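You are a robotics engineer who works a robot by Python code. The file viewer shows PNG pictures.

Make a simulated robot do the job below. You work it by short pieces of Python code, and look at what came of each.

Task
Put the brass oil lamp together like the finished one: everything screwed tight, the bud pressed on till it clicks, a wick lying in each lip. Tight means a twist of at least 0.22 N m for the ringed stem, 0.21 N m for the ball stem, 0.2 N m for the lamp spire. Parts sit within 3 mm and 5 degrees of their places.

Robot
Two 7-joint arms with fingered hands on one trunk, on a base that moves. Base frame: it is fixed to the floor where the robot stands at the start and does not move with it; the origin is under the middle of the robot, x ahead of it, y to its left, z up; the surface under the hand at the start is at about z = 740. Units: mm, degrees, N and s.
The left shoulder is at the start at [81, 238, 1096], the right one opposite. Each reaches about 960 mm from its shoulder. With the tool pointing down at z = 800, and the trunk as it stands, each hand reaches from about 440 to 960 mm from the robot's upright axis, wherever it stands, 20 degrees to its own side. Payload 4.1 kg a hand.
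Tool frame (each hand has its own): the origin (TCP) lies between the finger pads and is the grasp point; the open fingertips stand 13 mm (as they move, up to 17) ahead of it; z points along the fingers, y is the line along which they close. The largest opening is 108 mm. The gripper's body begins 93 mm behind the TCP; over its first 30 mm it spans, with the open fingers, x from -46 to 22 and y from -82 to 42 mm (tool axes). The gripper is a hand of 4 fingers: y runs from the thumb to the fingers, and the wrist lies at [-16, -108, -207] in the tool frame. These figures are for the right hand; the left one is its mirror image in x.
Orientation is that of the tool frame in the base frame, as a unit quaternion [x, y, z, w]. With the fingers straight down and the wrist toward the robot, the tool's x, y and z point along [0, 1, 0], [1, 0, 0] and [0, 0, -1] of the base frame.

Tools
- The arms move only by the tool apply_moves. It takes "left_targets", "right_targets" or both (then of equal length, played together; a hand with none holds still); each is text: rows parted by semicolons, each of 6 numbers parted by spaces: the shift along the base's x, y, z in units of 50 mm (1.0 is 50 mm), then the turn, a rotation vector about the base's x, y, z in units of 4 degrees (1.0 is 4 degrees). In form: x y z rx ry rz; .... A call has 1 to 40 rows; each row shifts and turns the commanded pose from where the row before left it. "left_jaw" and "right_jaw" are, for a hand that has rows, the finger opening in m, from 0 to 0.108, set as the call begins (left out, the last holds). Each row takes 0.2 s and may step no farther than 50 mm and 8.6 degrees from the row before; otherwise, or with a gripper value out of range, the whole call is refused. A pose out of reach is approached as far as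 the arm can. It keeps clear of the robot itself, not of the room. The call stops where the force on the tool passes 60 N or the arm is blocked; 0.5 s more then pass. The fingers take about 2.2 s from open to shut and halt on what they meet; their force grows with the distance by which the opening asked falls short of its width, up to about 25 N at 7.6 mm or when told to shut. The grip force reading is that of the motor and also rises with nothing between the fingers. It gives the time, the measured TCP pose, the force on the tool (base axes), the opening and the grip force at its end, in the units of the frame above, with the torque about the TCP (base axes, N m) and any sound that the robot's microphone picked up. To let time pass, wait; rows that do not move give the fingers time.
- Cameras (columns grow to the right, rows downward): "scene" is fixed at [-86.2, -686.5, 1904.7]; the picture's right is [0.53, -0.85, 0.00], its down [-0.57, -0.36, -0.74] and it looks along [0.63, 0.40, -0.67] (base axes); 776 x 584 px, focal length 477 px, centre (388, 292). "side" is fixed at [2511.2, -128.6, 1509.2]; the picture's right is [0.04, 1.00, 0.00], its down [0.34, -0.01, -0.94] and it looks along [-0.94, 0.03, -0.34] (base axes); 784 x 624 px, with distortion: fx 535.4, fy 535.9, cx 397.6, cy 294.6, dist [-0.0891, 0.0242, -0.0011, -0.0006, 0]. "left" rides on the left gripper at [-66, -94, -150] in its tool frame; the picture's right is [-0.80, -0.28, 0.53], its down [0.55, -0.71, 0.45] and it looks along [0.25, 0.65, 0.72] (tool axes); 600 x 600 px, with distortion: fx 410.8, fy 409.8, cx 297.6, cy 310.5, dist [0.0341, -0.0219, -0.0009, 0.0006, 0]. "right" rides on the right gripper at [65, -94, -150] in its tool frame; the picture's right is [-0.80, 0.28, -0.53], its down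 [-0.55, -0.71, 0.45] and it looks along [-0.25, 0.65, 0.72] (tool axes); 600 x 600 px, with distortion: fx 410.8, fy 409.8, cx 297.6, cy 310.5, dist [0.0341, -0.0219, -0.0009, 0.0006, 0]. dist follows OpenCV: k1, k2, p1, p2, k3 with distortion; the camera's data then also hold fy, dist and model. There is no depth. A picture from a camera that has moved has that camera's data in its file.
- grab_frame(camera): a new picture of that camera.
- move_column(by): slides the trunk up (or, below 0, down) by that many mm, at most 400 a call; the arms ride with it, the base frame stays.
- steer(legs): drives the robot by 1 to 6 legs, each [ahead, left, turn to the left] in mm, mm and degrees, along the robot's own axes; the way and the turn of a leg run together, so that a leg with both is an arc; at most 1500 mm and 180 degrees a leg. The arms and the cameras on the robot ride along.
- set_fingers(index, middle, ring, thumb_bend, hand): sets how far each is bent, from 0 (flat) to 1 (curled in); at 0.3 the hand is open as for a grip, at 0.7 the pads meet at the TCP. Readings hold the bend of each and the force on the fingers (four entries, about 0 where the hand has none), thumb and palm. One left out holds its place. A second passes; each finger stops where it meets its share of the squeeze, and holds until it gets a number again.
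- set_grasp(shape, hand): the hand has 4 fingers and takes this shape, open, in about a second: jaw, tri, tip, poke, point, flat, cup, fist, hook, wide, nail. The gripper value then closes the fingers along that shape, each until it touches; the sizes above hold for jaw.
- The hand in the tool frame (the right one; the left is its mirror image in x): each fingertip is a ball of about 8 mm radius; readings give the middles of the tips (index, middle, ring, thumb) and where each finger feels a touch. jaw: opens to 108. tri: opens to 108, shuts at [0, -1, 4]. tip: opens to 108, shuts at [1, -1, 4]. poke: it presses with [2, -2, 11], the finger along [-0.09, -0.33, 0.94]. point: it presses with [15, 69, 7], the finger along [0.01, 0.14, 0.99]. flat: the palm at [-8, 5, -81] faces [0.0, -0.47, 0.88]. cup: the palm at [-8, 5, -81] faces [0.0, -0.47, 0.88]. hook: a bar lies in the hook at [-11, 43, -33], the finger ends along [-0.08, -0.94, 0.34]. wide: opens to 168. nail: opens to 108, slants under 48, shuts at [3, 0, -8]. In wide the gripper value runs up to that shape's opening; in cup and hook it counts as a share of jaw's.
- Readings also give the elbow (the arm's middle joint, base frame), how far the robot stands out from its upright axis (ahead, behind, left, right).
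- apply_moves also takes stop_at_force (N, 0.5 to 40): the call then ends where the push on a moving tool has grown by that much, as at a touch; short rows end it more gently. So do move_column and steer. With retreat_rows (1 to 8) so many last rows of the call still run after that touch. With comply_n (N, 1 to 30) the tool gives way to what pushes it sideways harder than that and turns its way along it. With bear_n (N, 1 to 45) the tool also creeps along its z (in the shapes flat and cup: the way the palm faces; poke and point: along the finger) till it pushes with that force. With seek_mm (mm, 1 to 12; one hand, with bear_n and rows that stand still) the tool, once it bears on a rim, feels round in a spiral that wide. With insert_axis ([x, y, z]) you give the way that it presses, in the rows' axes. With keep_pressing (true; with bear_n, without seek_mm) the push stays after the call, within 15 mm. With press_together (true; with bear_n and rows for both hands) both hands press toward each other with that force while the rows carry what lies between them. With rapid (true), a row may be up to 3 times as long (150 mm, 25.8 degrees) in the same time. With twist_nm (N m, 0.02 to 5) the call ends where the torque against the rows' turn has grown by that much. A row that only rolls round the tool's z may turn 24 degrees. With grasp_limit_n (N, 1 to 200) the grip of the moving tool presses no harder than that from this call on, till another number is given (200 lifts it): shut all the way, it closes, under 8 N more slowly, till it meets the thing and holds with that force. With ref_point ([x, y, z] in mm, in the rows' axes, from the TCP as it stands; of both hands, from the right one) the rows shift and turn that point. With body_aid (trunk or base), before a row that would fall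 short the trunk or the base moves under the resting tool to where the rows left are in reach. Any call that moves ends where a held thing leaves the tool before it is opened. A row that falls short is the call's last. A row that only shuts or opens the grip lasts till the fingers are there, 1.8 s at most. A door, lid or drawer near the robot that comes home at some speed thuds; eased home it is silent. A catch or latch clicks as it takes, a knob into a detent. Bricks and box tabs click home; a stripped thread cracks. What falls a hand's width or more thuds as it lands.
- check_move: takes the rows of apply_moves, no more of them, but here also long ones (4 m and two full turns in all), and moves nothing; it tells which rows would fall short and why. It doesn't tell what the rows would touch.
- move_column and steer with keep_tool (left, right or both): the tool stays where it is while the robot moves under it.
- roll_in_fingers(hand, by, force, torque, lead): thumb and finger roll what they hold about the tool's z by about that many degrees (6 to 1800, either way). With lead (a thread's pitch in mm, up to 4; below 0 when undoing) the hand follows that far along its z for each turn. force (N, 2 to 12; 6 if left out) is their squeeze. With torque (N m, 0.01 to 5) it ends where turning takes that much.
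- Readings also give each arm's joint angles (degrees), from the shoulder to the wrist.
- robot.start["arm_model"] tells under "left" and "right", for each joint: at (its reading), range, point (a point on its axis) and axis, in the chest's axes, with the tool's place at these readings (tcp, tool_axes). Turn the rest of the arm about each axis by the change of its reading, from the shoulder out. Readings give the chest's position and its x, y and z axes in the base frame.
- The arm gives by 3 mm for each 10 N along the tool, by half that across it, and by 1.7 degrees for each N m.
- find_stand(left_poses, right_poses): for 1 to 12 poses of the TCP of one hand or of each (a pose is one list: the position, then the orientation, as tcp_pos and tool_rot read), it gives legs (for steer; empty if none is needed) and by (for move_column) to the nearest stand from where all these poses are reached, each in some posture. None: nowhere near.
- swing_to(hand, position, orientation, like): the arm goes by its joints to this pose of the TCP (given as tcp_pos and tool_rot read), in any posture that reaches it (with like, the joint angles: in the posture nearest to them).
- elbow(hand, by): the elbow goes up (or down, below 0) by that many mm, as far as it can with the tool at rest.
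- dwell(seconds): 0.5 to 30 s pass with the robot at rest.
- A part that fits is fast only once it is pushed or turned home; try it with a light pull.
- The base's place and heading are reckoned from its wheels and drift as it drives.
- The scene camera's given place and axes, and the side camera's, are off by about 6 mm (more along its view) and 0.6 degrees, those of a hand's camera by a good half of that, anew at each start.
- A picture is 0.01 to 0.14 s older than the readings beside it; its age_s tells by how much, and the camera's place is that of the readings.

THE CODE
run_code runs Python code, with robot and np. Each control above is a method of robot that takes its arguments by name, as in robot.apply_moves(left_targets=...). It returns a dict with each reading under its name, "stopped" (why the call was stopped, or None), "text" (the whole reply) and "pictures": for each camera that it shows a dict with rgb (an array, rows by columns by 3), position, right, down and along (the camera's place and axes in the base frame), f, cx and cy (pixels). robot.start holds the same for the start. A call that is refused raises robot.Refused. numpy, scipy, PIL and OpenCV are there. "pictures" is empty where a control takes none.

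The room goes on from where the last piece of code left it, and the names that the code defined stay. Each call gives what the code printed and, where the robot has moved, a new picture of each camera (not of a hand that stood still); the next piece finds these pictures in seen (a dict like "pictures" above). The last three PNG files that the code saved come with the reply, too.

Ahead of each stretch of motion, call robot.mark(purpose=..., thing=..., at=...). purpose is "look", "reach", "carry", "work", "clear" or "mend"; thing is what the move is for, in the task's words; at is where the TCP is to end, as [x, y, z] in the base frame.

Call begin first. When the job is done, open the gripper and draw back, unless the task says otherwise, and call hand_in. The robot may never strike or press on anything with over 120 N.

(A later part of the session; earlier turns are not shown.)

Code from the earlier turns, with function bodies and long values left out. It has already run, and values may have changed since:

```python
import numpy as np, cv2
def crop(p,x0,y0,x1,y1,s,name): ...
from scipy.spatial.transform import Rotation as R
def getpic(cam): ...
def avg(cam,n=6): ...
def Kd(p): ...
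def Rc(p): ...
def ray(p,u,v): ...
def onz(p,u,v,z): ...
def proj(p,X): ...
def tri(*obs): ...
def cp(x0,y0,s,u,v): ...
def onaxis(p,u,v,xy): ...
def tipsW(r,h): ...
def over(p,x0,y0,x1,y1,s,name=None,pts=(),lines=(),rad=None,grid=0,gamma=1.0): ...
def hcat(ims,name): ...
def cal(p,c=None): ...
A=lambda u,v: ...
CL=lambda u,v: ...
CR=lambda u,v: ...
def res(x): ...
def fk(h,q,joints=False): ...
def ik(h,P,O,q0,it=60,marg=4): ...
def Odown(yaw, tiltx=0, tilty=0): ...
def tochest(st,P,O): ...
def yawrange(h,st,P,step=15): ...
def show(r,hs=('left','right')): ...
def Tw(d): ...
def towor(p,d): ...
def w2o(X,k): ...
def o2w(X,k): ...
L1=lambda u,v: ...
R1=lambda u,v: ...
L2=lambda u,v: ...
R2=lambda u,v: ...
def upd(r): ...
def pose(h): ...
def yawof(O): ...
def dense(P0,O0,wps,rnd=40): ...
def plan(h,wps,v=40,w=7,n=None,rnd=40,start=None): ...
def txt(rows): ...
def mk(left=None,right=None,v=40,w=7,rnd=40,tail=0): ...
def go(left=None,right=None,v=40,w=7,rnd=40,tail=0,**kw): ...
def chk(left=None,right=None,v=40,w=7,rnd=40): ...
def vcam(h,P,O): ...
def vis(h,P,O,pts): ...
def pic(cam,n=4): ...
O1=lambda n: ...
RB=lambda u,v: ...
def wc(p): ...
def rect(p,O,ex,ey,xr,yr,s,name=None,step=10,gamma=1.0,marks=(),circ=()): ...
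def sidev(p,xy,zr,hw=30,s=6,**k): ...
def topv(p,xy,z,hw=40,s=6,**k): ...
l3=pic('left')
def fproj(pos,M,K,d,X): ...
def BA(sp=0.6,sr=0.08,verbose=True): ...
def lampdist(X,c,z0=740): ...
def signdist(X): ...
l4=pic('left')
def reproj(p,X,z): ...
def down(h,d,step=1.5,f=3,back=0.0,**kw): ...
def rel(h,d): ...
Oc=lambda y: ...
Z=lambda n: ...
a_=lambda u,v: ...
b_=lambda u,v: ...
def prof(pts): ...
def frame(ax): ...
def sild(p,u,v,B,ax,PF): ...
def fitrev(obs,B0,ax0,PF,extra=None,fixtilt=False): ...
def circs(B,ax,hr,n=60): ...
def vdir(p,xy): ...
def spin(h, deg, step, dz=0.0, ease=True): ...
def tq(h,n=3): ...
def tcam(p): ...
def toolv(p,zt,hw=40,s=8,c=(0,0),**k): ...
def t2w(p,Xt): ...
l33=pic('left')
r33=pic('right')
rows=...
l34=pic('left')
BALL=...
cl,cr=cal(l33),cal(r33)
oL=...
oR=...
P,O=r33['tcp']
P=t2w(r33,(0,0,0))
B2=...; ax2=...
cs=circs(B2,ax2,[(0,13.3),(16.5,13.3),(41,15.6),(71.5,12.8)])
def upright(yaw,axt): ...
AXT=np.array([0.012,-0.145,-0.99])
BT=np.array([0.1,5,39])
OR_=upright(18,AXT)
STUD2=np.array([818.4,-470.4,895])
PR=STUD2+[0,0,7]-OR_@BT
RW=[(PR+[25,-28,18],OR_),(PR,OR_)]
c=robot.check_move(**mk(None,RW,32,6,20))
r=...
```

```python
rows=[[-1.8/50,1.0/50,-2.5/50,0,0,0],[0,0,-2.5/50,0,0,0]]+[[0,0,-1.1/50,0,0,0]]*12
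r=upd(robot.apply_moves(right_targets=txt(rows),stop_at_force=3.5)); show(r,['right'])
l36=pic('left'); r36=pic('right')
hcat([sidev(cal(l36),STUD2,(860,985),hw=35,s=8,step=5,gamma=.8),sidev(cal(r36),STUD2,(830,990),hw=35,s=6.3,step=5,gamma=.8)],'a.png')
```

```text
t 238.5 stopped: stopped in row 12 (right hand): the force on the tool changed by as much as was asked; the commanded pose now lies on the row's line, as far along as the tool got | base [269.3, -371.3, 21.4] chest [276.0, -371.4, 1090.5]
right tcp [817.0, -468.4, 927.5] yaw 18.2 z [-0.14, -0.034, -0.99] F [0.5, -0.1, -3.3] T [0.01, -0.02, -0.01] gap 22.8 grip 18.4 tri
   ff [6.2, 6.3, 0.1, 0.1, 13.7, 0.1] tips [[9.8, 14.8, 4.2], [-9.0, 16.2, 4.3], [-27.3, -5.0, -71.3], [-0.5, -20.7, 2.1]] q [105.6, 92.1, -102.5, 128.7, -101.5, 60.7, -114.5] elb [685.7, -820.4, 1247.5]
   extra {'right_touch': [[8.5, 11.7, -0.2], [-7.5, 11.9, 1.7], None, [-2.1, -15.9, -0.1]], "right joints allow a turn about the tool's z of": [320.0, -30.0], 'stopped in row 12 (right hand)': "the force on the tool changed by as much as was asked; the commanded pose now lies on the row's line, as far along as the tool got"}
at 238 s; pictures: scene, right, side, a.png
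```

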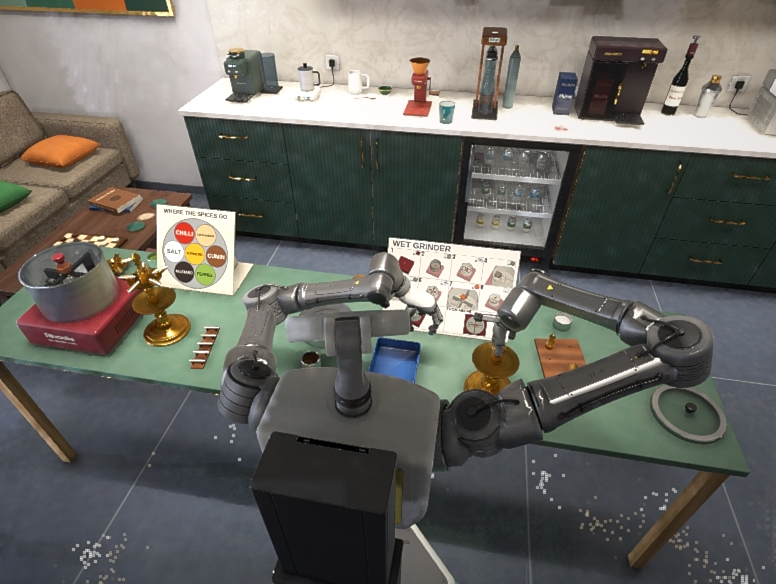

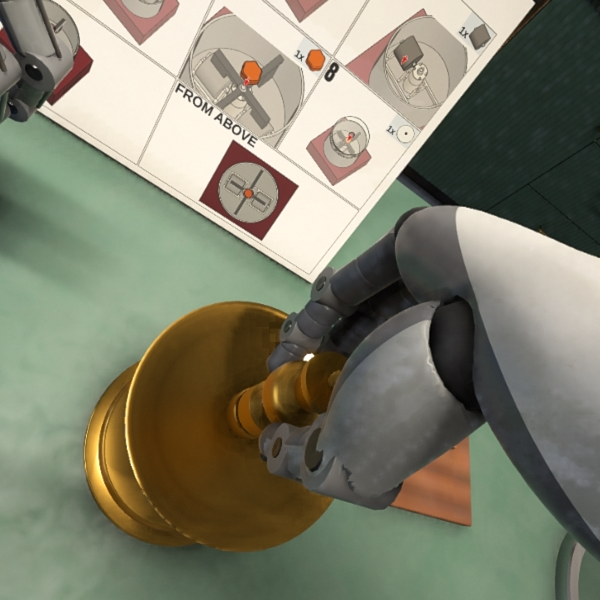

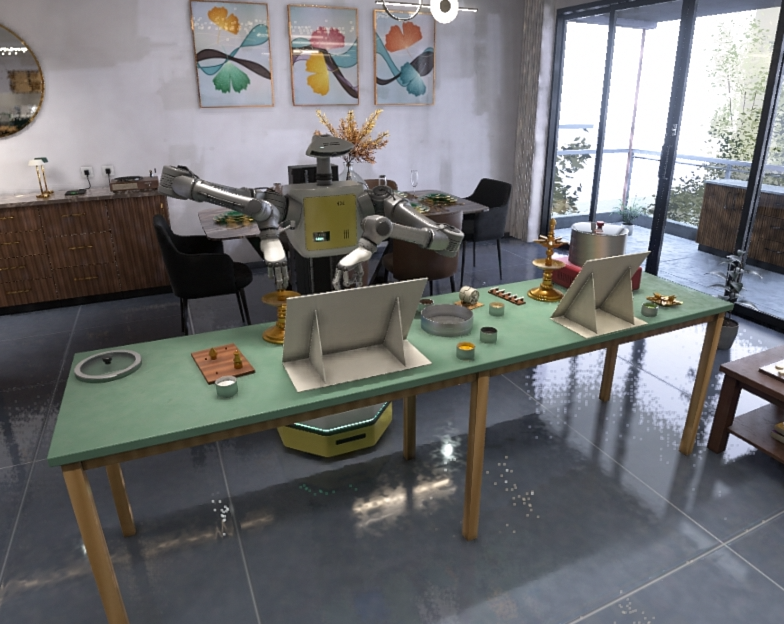

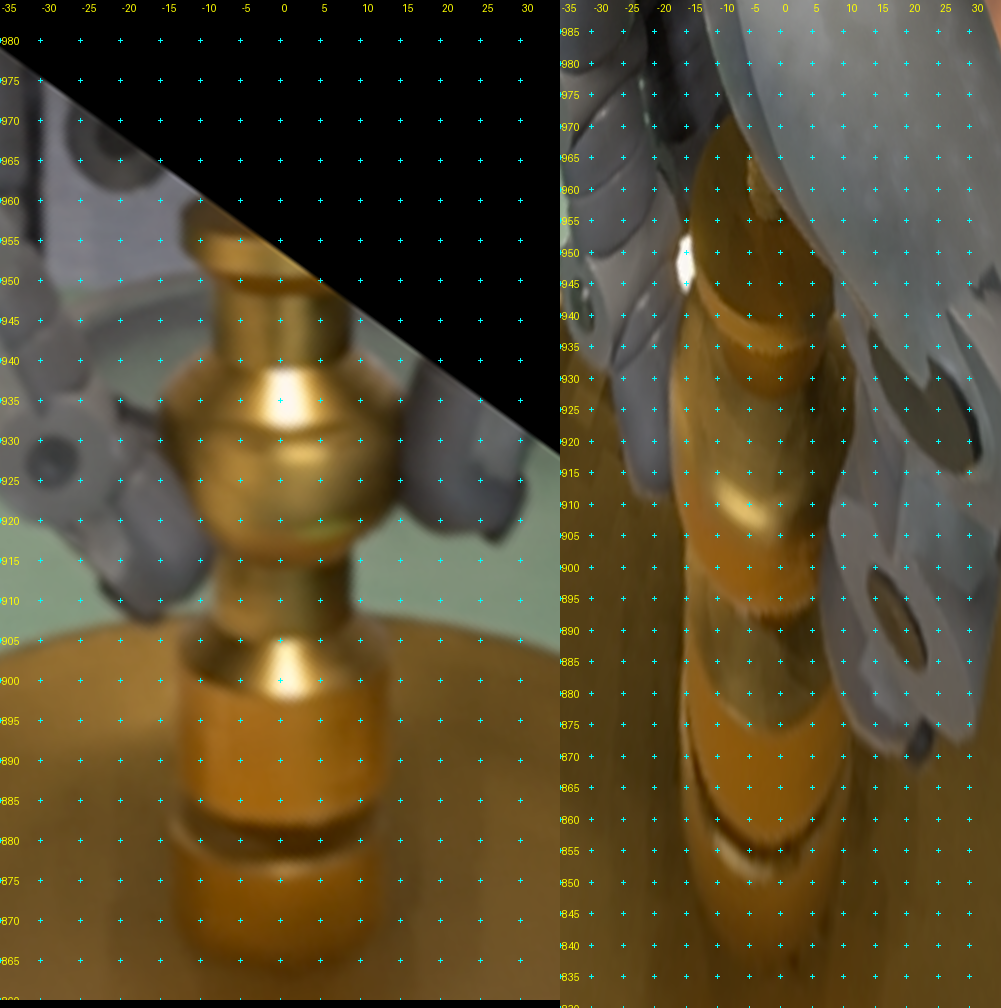

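```python
def vspin(deg,step,dz=0.0):
    n=int(np.ceil(abs(deg)/step))+1; w=np.ones(n); w[0]=.45; w[-1]=.55; w/=w.sum()
    return np.array([[0,0,-dz*k/50,0,0,-deg*k/4] for k in w])
P,O=pose('right'); ref=O@np.array([-0.1,-1.2,-1])
rows=np.vstack([[[0,0,-1.0/50,0,0,0]],vspin(275,8.2,dz=1.0)])
c=robot.check_move(right_targets=txt(rows)); print(c['text'][:300])
robot.mark(purpose='work',thing='ball stem',at=[818,-470,926])
if c['text'].startswith('every row'):
    r=upd(robot.apply_moves(right_targets=txt(rows),ref_point=[float(x) for x in ref],twist_nm=0.15)); show(r,['right'])
    l37=pic('left')
    hcat([sidev(cal(p),STUD2,(860,960),hw=30,s=9,step=5,gamma=.8) for p in (l36,l37)],'a.png')
```

```text
every row is in reach
right fingertips at the last pose, as now bent (base frame): [[805.0, -457.0, 920.0], [823.0, -452.0, 920.0], [844.0, -457.0, 997.0], [823.0, -489.0, 927.0]]
t 246.2 stopped: None | base [269.3, -371.3, 21.4] chest [277.4, -371.3, 1088.7]
right tcp [817.8, -470.2, 925.1] yaw 102.7 z [0.016, -0.147, -0.989] F [3.5, -4.4, -3.1] T [-0.05, -0.07, 0.0] gap 21.8 grip 18.2 tri
   ff [6.2, 6.4, 0.1, 0.0, 13.5, 0.0] tips [[10.0, 14.2, 3.4], [-8.8, 15.1, 3.6], [-27.3, -5.0, -71.3], [-0.9, -21.5, 2.1]] q [105.6, 90.6, -117.0, 112.9, -48.6, 50.5, 118.2] elb [690.2, -816.6, 1242.7]
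   extra {'right_touch': [[8.3, 10.6, -0.7], [-7.1, 11.4, 0.9], None, [-0.7, -16.0, 0.7]], "right joints allow a turn about the tool's z of": [30.0, -310.0]}
at 246 s; pictures: scene, right, side, a.png
```

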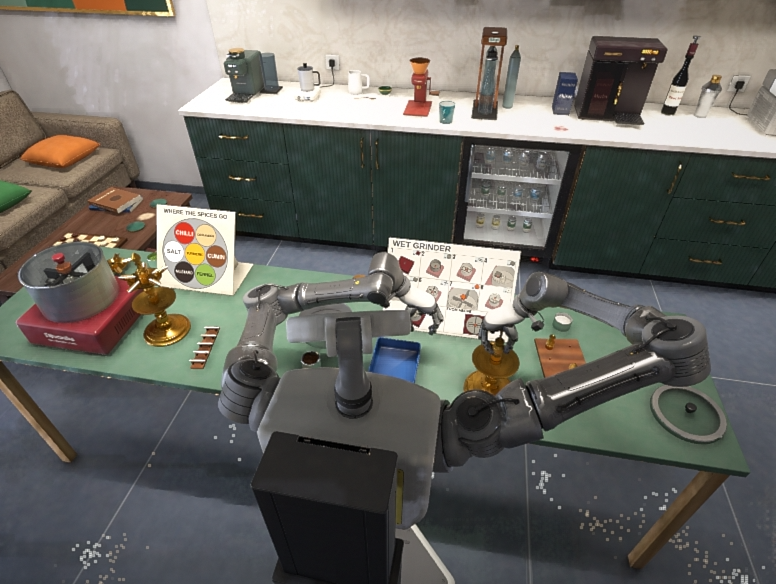

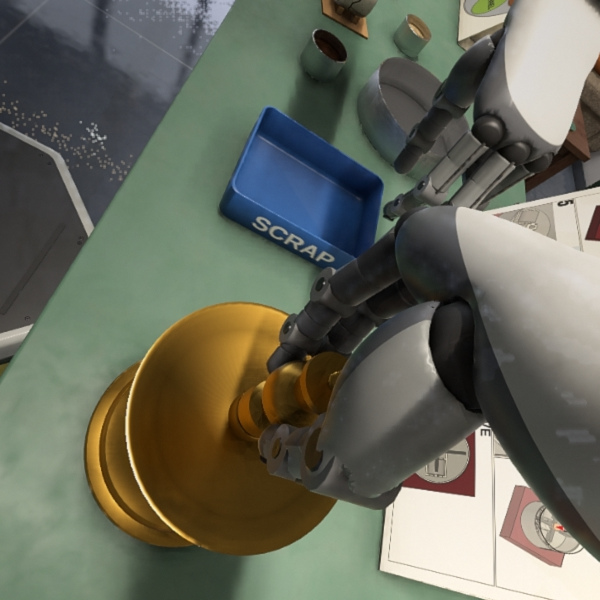

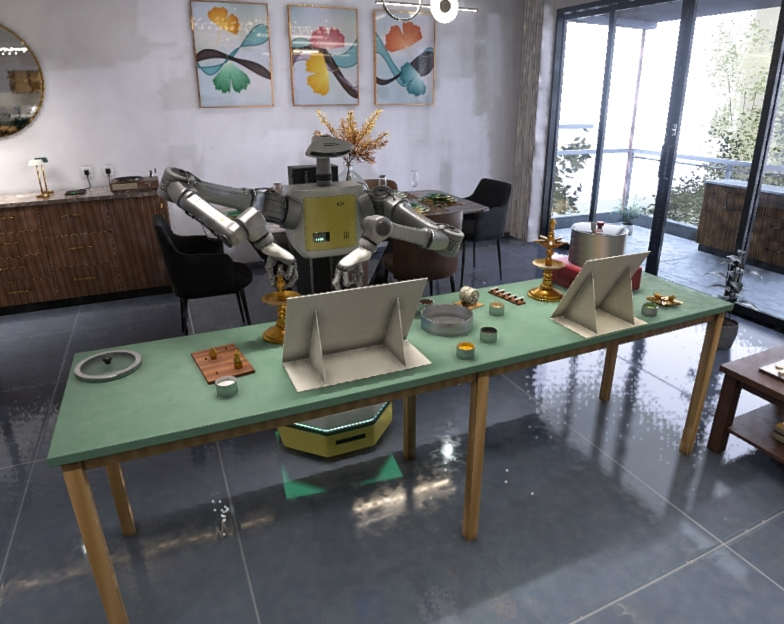

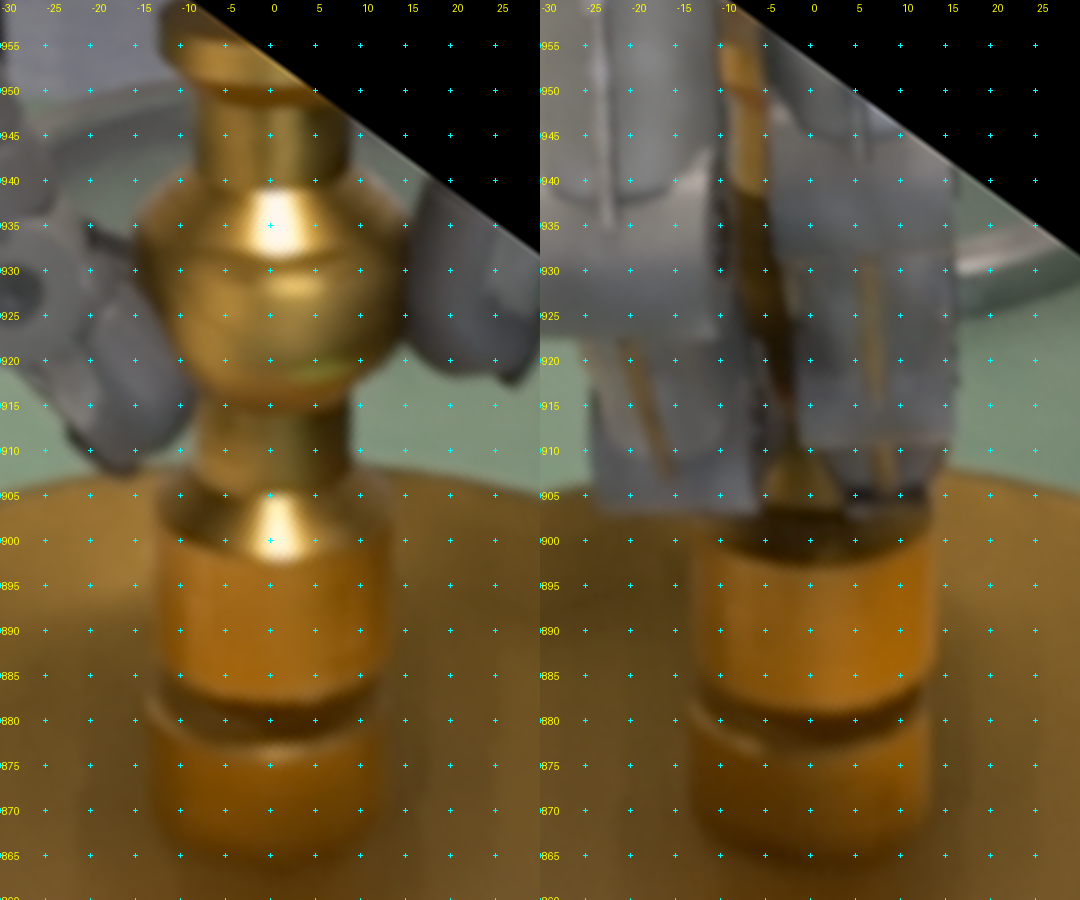

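```python
def uyaw(O,lo=-290):
    y=yawof(O); return y-360 if y>60 else y
def zroll(deg,step,dz=0.0):
    n=int(np.ceil(abs(deg)/step))+1; w=np.ones(n); w[0]=.45; w[-1]=.55; w/=w.sum()
    return np.array([[0,0,-dz*k/50,0,0,-deg*k/4] for k in w])
def unwind(h,xyz,yaw_to,jaw):
    P,O=pose(h); y=uyaw(O)
    pre=plan(h,[(np.array(xyz,float),Odown(y))],v=8,w=5); pre=np.vstack([np.zeros((max(1,3-len(pre)),6)),pre])
    rows=np.vstack([pre,zroll(y-yaw_to,22)])
    r=upd(robot.apply_moves(**{h+'_targets':txt(rows),h+'_jaw':jaw})); return r
def stroke(h,deg,step,grip,tw=0.15):
    r=upd(robot.apply_moves(**{h+'_targets':Z(1),h+'_jaw':0.0},grasp_limit_n=grip))
    print('  grip',r[h+'_finger_gap'],r[h+'_grasp_force'],r.get(h+'_touch'),r[h+'_contact_force'])
    y0=uyaw(pose(h)[1])
    r=upd(robot.apply_moves(**{h+'_targets':txt(zroll(deg,step,dz=deg*1.25/360))},twist_nm=tw))
    print('  turned %.0f'%(y0-uyaw(pose(h)[1])),'stopped',r['stopped'],'tcp',r[h+'_tcp_pos'],'F',r[h+'_contact_force'],'T',r[h+'_torque'],r.get(h+'_touch'),[k for k in r if 'sound' in k or 'hear' in k]); return r
zt=935.0
r=unwind('right',(818.4,-470.4,zt),34,0.040); show(r,['right'])
r=stroke('right',295,17,14)
l38=pic('left')
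hcat([sidev(cal(p),STUD2,(860,960),hw=30,s=9,step=5,gamma=.8) for p in (l37,l38)],'a.png')
```

```text
t 252.1 stopped: None | base [269.3, -371.3, 21.4] chest [275.2, -371.0, 1087.6]
right tcp [815.5, -468.5, 937.3] yaw 34.6 z [0.001, -0.007, -1.0] F [0.8, -0.1, 0.8] T [-0.02, 0.01, 0.03] gap 39.4 grip 0.0 tri
   ff [0.1, 0.1, 0.0, 0.0, 0.0, 0.1] tips [[10.1, 26.6, 5.1], [-9.5, 27.4, 3.4], [-27.2, -6.6, -59.8], [-2.3, -27.5, 2.8]] q [111.9, 97.8, -110.1, 131.5, -103.8, 48.1, -130.5] elb [648.1, -844.5, 1251.5]
   extra {"right joints allow a turn about the tool's z of": [330.0, -20.0]}
  grip 25.4 9.5 [[7.3, 12.8, 5.8], [-7.4, 14.7, 4.6], None, [-1.8, -16.2, 2.5]] [-0.9, 0.1, 0.2]
  turned 295 stopped None tcp [816.3, -468.1, 935.8] F [0.2, -4.0, 1.6] T [-0.08, 0.03, 0.01] [[6.2, 12.5, 3.6], [-7.5, 12.6, 4.1], None, [-1.4, -17.1, 2.9]] []
at 257 s; pictures: scene, right, side, a.png
```

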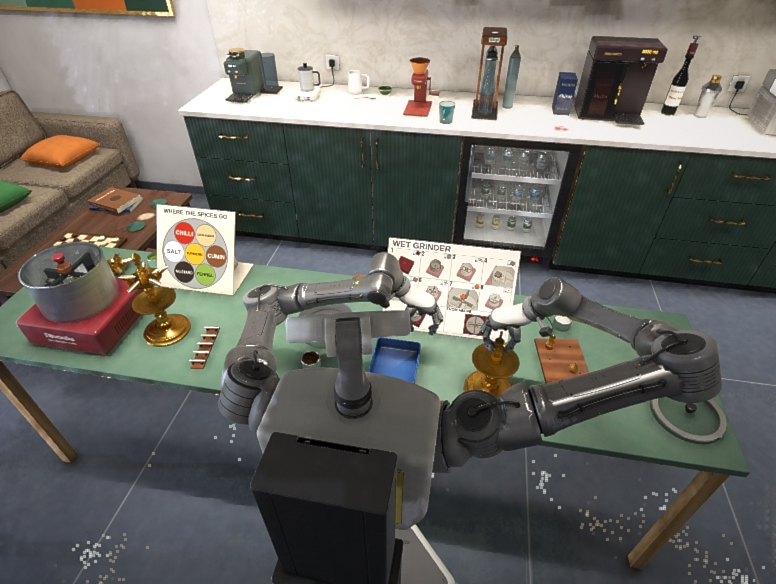

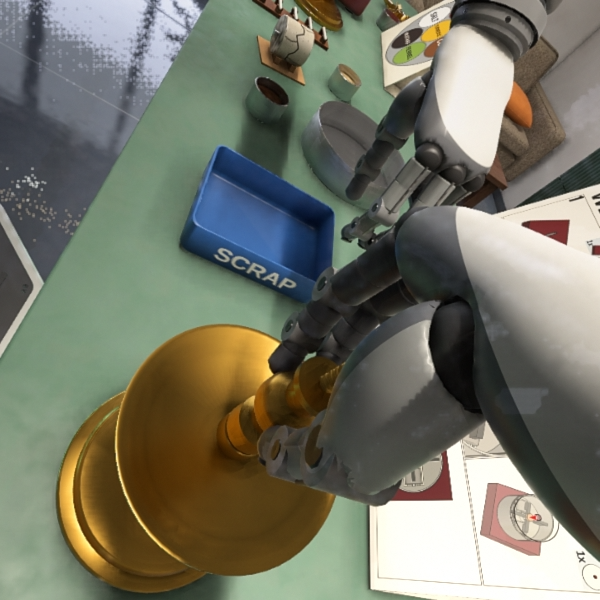

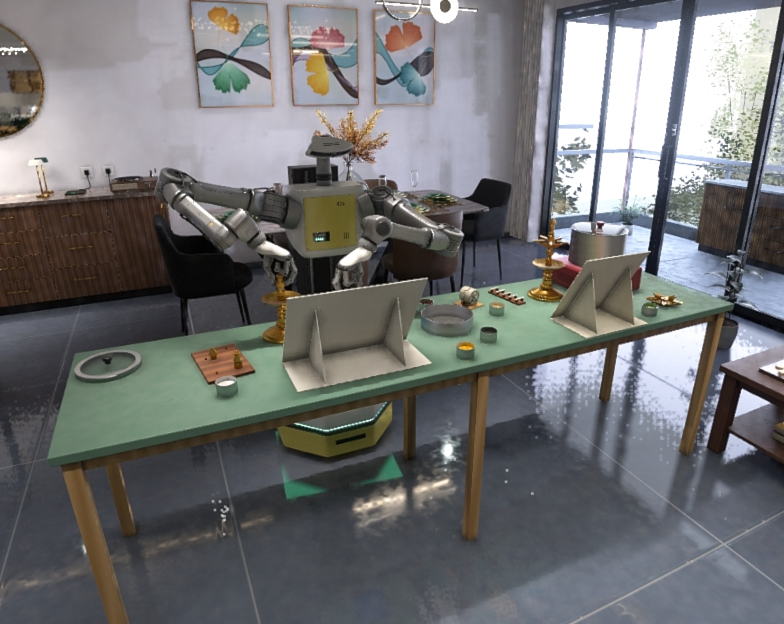

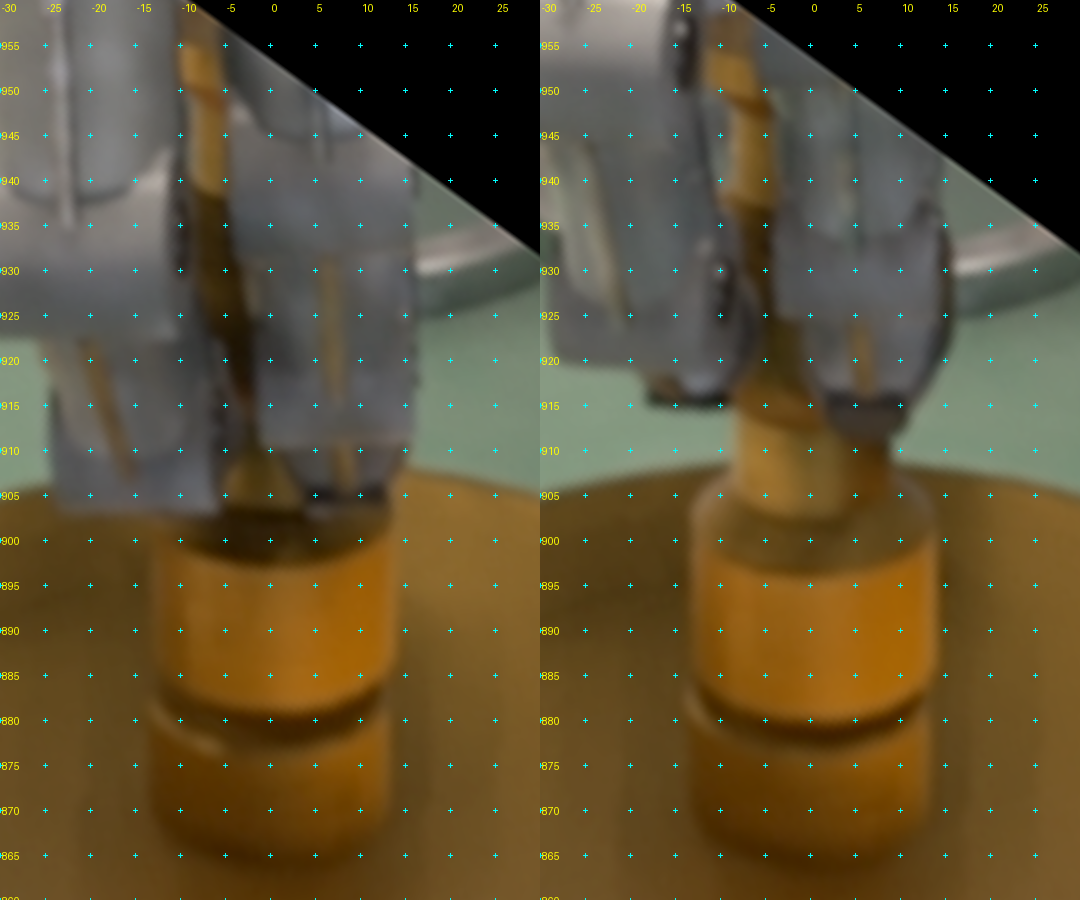

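```python
r=unwind('right',(817.7,-469.9,933.8),34,0.040); print(r['right_tcp_pos'],r['right_contact_force'])
r=stroke('right',295,17,14)
if r['stopped'] is None:
    r=unwind('right',(817.7,-469.9,932.8),34,0.040); print(r['right_tcp_pos'],r['right_contact_force'])
    r=stroke('right',295,14,16)
l39=pic('left')
hcat([sidev(cal(p),STUD2,(860,960),hw=30,s=9,step=5,gamma=.8) for p in (l38,l39)],'a.png')
```

```text
[817.6, -470.5, 932.6] [-0.1, -0.6, -0.1]
  grip 23.8 13.3 [[7.4, 13.6, 5.0], [-7.4, 13.3, 3.9], None, [-0.4, -15.8, 2.8]] [-1.2, -0.9, -0.6]
  turned 295 stopped None tcp [817.9, -470.9, 933.2] F [0.0, -0.4, 2.7] T [-0.03, 0.0, 0.02] [[7.0, 13.9, 4.0], [-7.2, 12.9, 3.4], None, [-0.5, -16.4, 3.4]] []
[817.6, -469.3, 930.2] [-0.3, 0.0, -0.7]
  grip 22.8 16.3 [[6.7, 13.1, 5.6], [-7.7, 13.4, 4.2], None, [-1.0, -16.7, 3.4]] [-0.3, -0.6, 0.5]
  turned 295 stopped None tcp [817.3, -467.9, 929.2] F [-1.3, 0.1, -1.3] T [0.04, -0.01, 0.05] [[7.9, 12.4, 4.8], [-6.3, 12.9, 4.0], None, [-0.8, -16.5, 2.9]] []
at 281 s; pictures: scene, right, side, a.png
```

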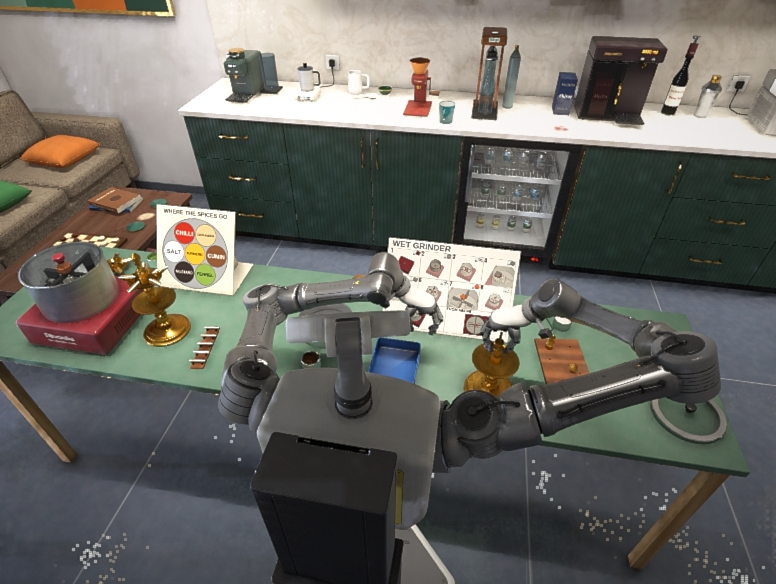

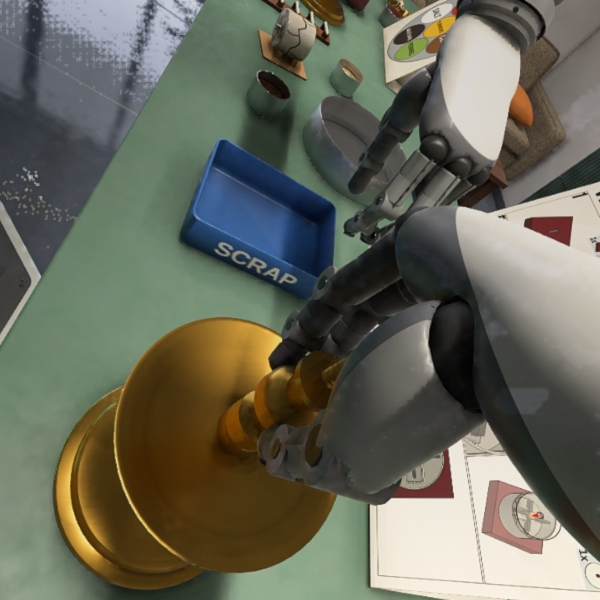

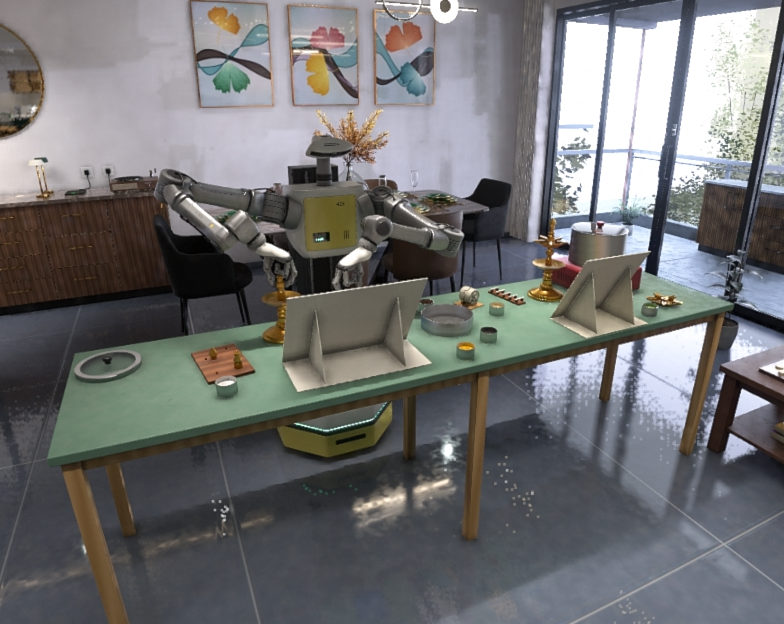

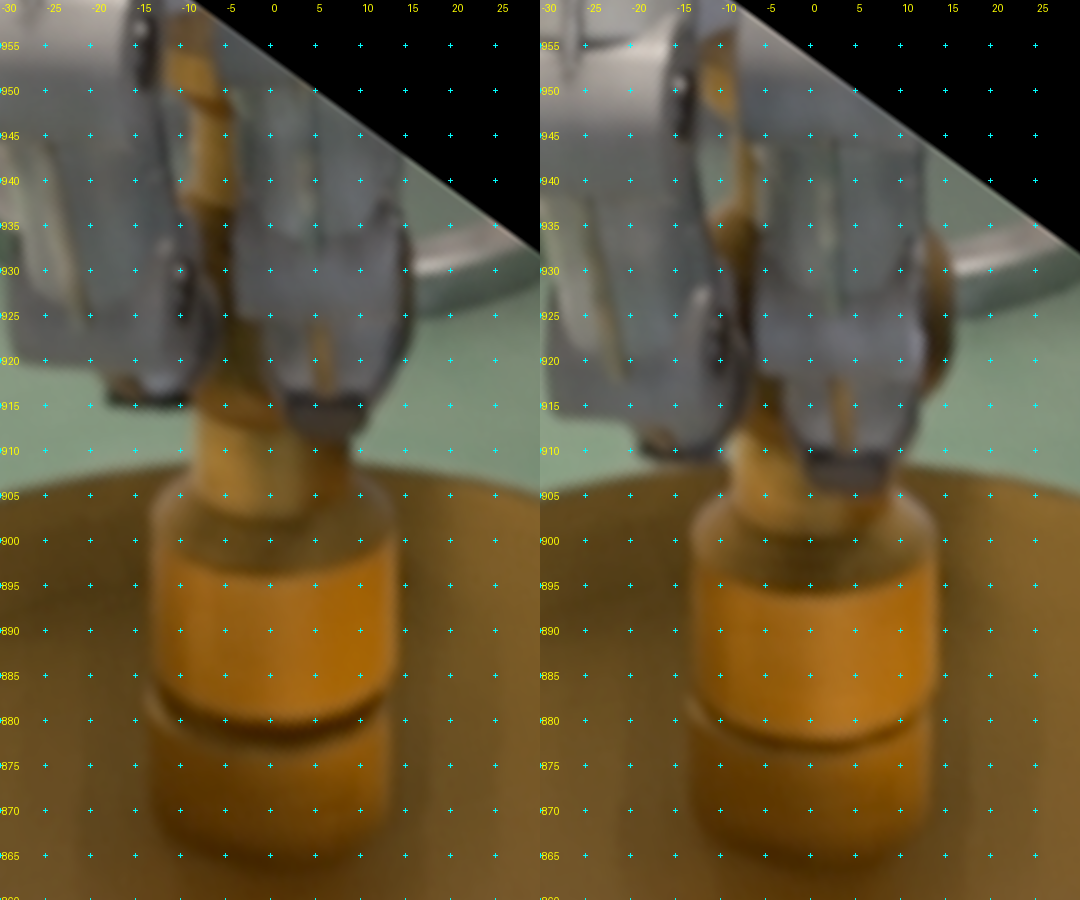

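```python
r=unwind('right',(817.7,-469.5,931.3),38,0.040); print(r['right_tcp_pos'],r['right_contact_force'],r["right joints allow a turn about the tool's z of"])
r=stroke('right',308,9,22,0.13)
l40=pic('left')
hcat([sidev(cal(p),STUD2,(860,960),hw=30,s=9,step=5,gamma=.8) for p in (l39,l40)],'a.png')
```

```text
[817.1, -471.4, 931.2] [-0.6, 0.8, 0.4] [330.0, -10.0]
  grip 24.8 15.5 [[7.2, 15.0, 4.2], [-6.5, 13.5, 4.6], None, [-0.6, -16.3, 2.2]] [0.1, -0.2, 0.1]
  turned 308 stopped None tcp [818.5, -471.0, 932.3] F [1.7, 0.1, -0.4] T [0.05, 0.01, 0.05] [[7.6, 14.2, 3.8], [-7.7, 12.6, 4.2], None, [0.0, -14.7, 2.8]] []
at 295 s; pictures: scene, right, side, a.png
```

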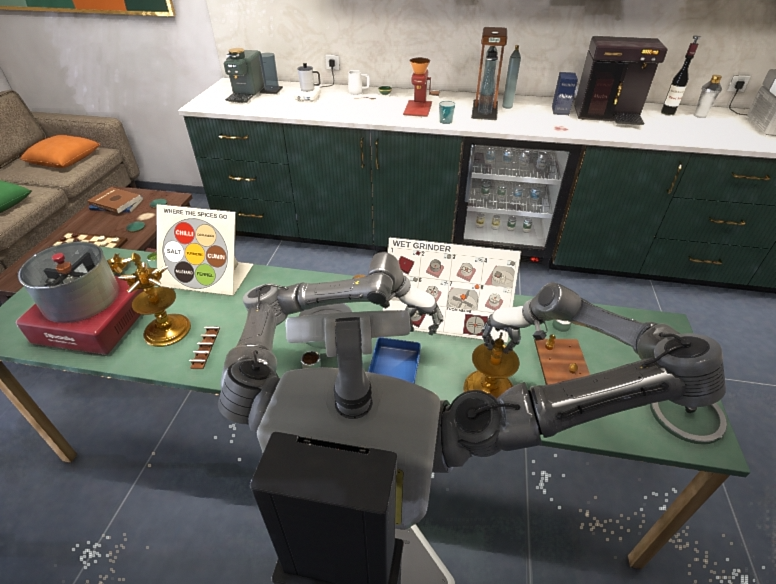

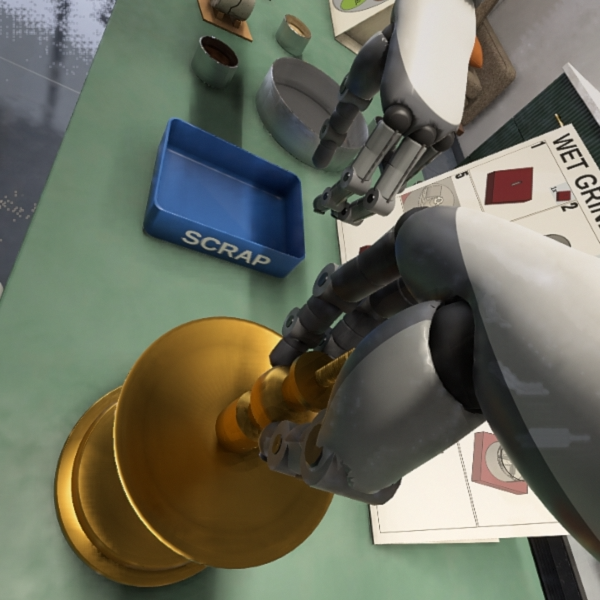

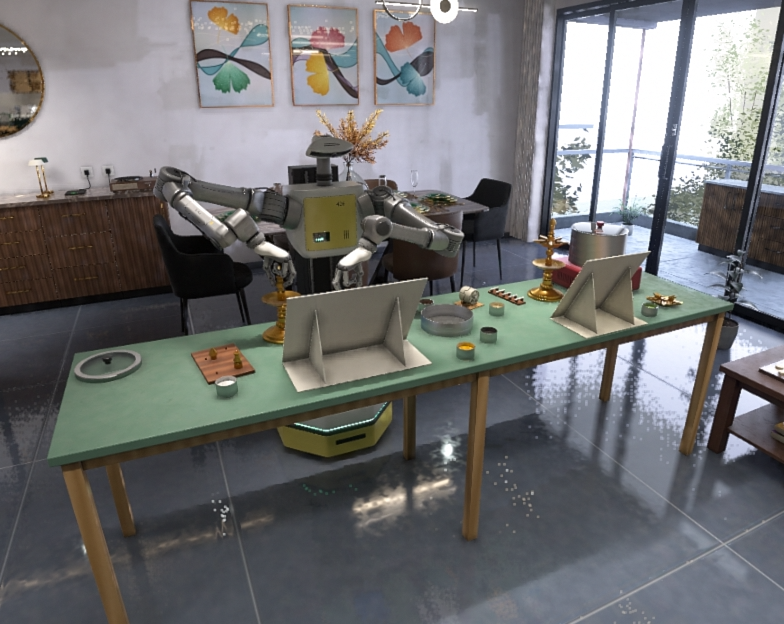

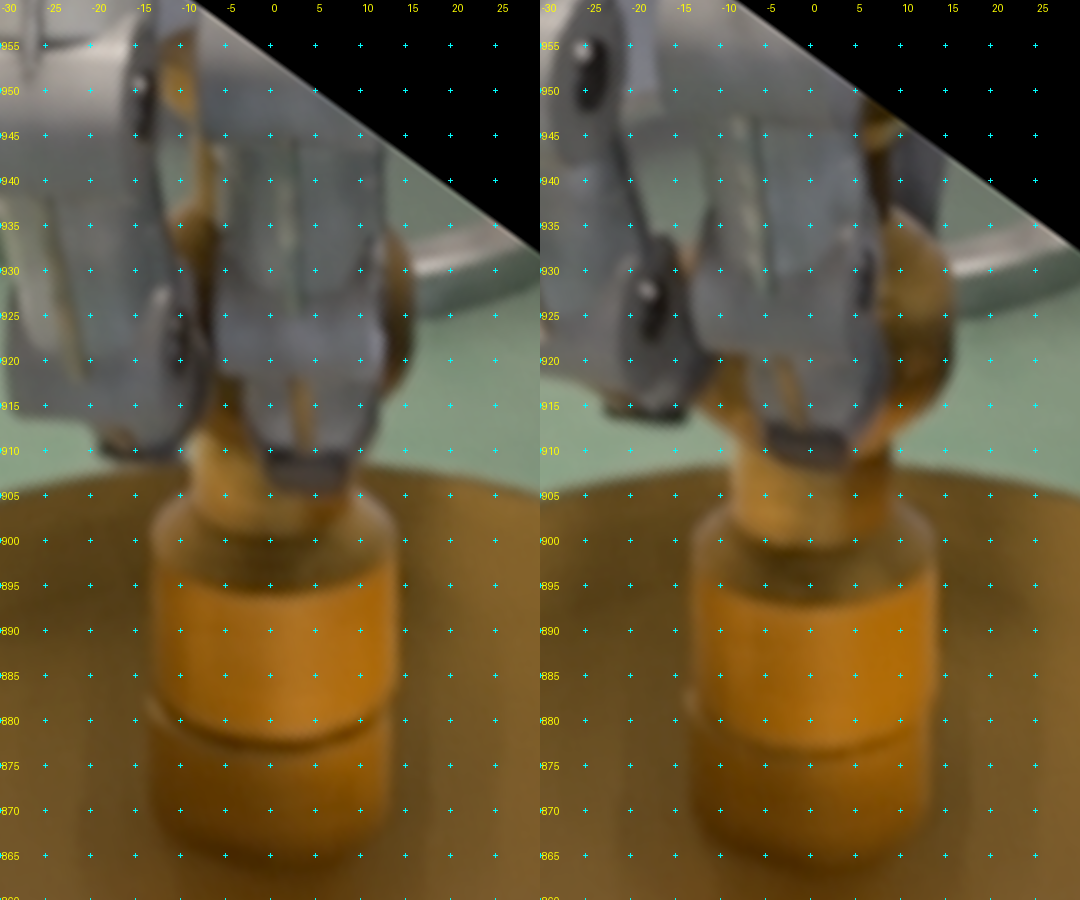

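```python
r=unwind('right',(817.9,-470.2,931.3),20,0.040); print(r['right_tcp_pos'],r['right_contact_force'])
r=upd(robot.apply_moves(right_targets=Z(3),right_jaw=0.0,grasp_limit_n=24))
y0=uyaw(pose('right')[1])
r=upd(robot.apply_moves(right_targets=txt(zroll(155,4,dz=0.4)),twist_nm=0.2)); show(r,['right']); print('turned',y0-uyaw(pose('right')[1]))
```

```text
[817.6, -469.9, 932.3] [-0.8, -0.3, -0.3]
t 304.1 stopped: stopped in row 10 (right hand): the torque grew by the amount asked; the commanded pose is now the measured one | base [269.3, -371.3, 21.4] chest [276.6, -369.5, 1092.0]
right tcp [817.2, -469.9, 932.2] yaw -12.5 z [-0.003, 0.0, -1.0] F [0.5, -1.2, 0.0] T [-0.02, -0.04, 0.14] gap 22.8 grip 23.7 tri
   ff [10.2, 10.4, 0.0, 0.0, 20.3, 0.0] tips [[10.8, 17.7, 3.9], [-9.5, 17.4, 4.3], [-28.6, -4.1, -70.5], [-0.4, -20.3, 3.4]] q [111.5, 82.0, -105.0, 134.2, -110.3, 81.1, -70.4] elb [715.9, -766.5, 1274.3]
   extra {'right_touch': [[8.1, 13.0, 3.8], [-8.0, 13.0, 3.8], None, [0.1, -15.7, 2.9]], "right joints allow a turn about the tool's z of": [280.0, -60.0], 'stopped in row 10 (right hand)': 'the torque grew by the amount asked; the commanded pose is now the measured one'}
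turned 32.451685311522965
at 304 s; pictures: scene, right, side
```

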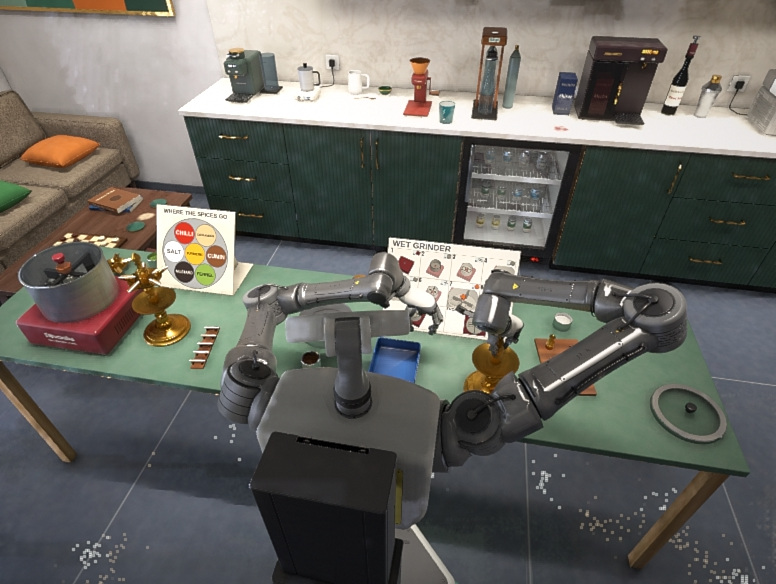

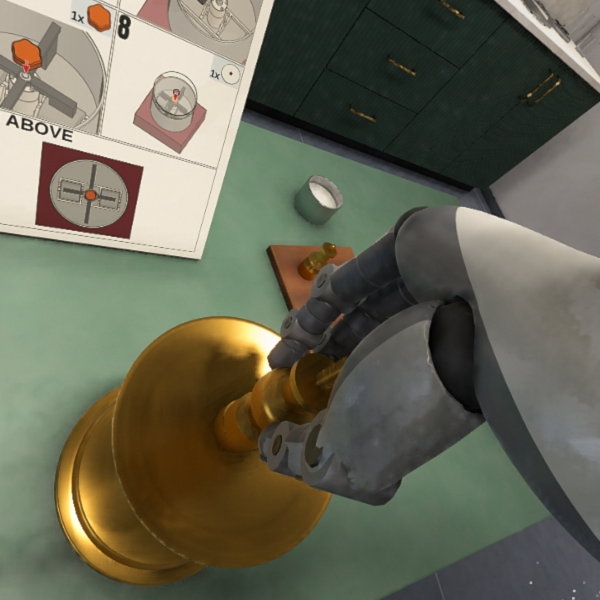

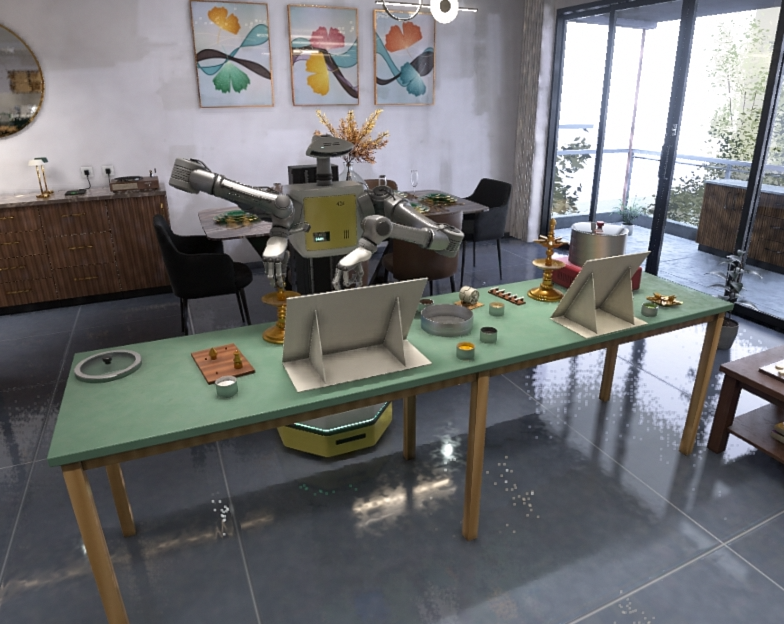

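```python
def tighten(h,target=0.29,first=7):
    d=first
    for i in range(6):
        rows=np.vstack([[[0,0,0,0,0,-d/5/4]]*5,np.zeros((2,6))])
        r=upd(robot.apply_moves(**{h+'_targets':txt(rows)},twist_nm=0.26))
        t=r[h+'_torque'][2]; print('turn',d,'yaw %.1f'%yawof(pose(h)[1]),'T',r[h+'_torque'],'F',r[h+'_contact_force'],r['stopped'],[l for l in r['text'].split('\n') if not l.startswith(('left','right','chest','robot','stands','trunk','clock'))])
        if t>=target-0.015: break
        d=float(np.clip((target+0.01-t)/0.02,2.5,8))
    return r
r=tighten('right'); print(tq('right',1))
```

```text
turn 7 yaw -19.3 T [0.02, -0.01, 0.2] F [1.4, -2.9, 3.1] None []
turn 4.999999999999999 yaw -24.0 T [0.03, -0.04, 0.32] F [0.9, -0.1, 0.9] None []
[0.35]
at 310 s; pictures: scene, right, side
```

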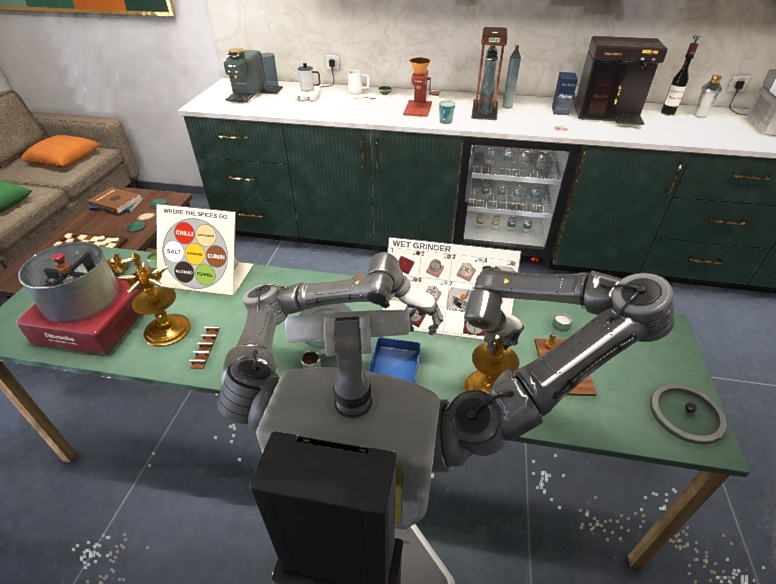

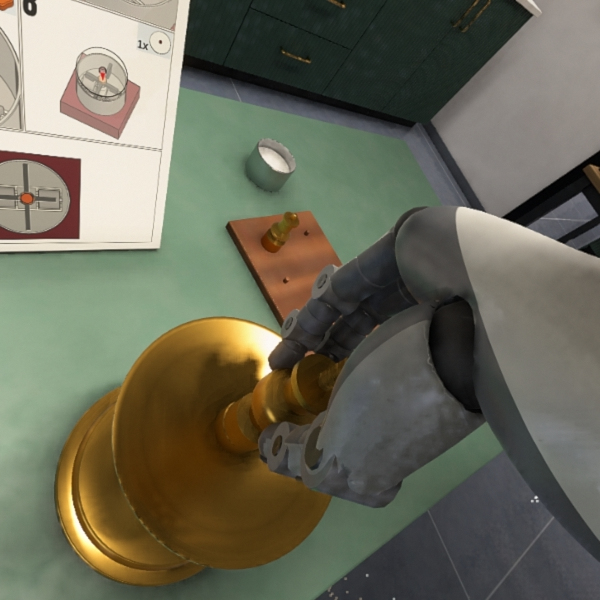

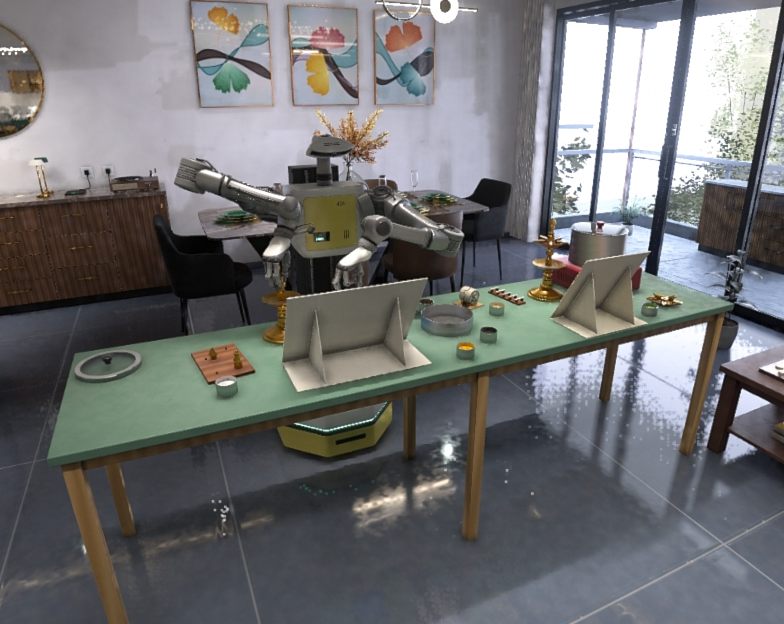

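```python
sc5=pic('scene',6); sd5=pic('side',6)
over(sc5,0,170,200,380,6,'a.png',grid=10)
over(sd5,540,200,784,440,5,'b.png',grid=10)
hcat([over(l3,20,50,260,260,3.3,grid=20),over(l4,60,0,380,280,2.4,grid=20)],'c.png')
```

```text
at 310 s; pictures: a.png, b.png, c.png
```

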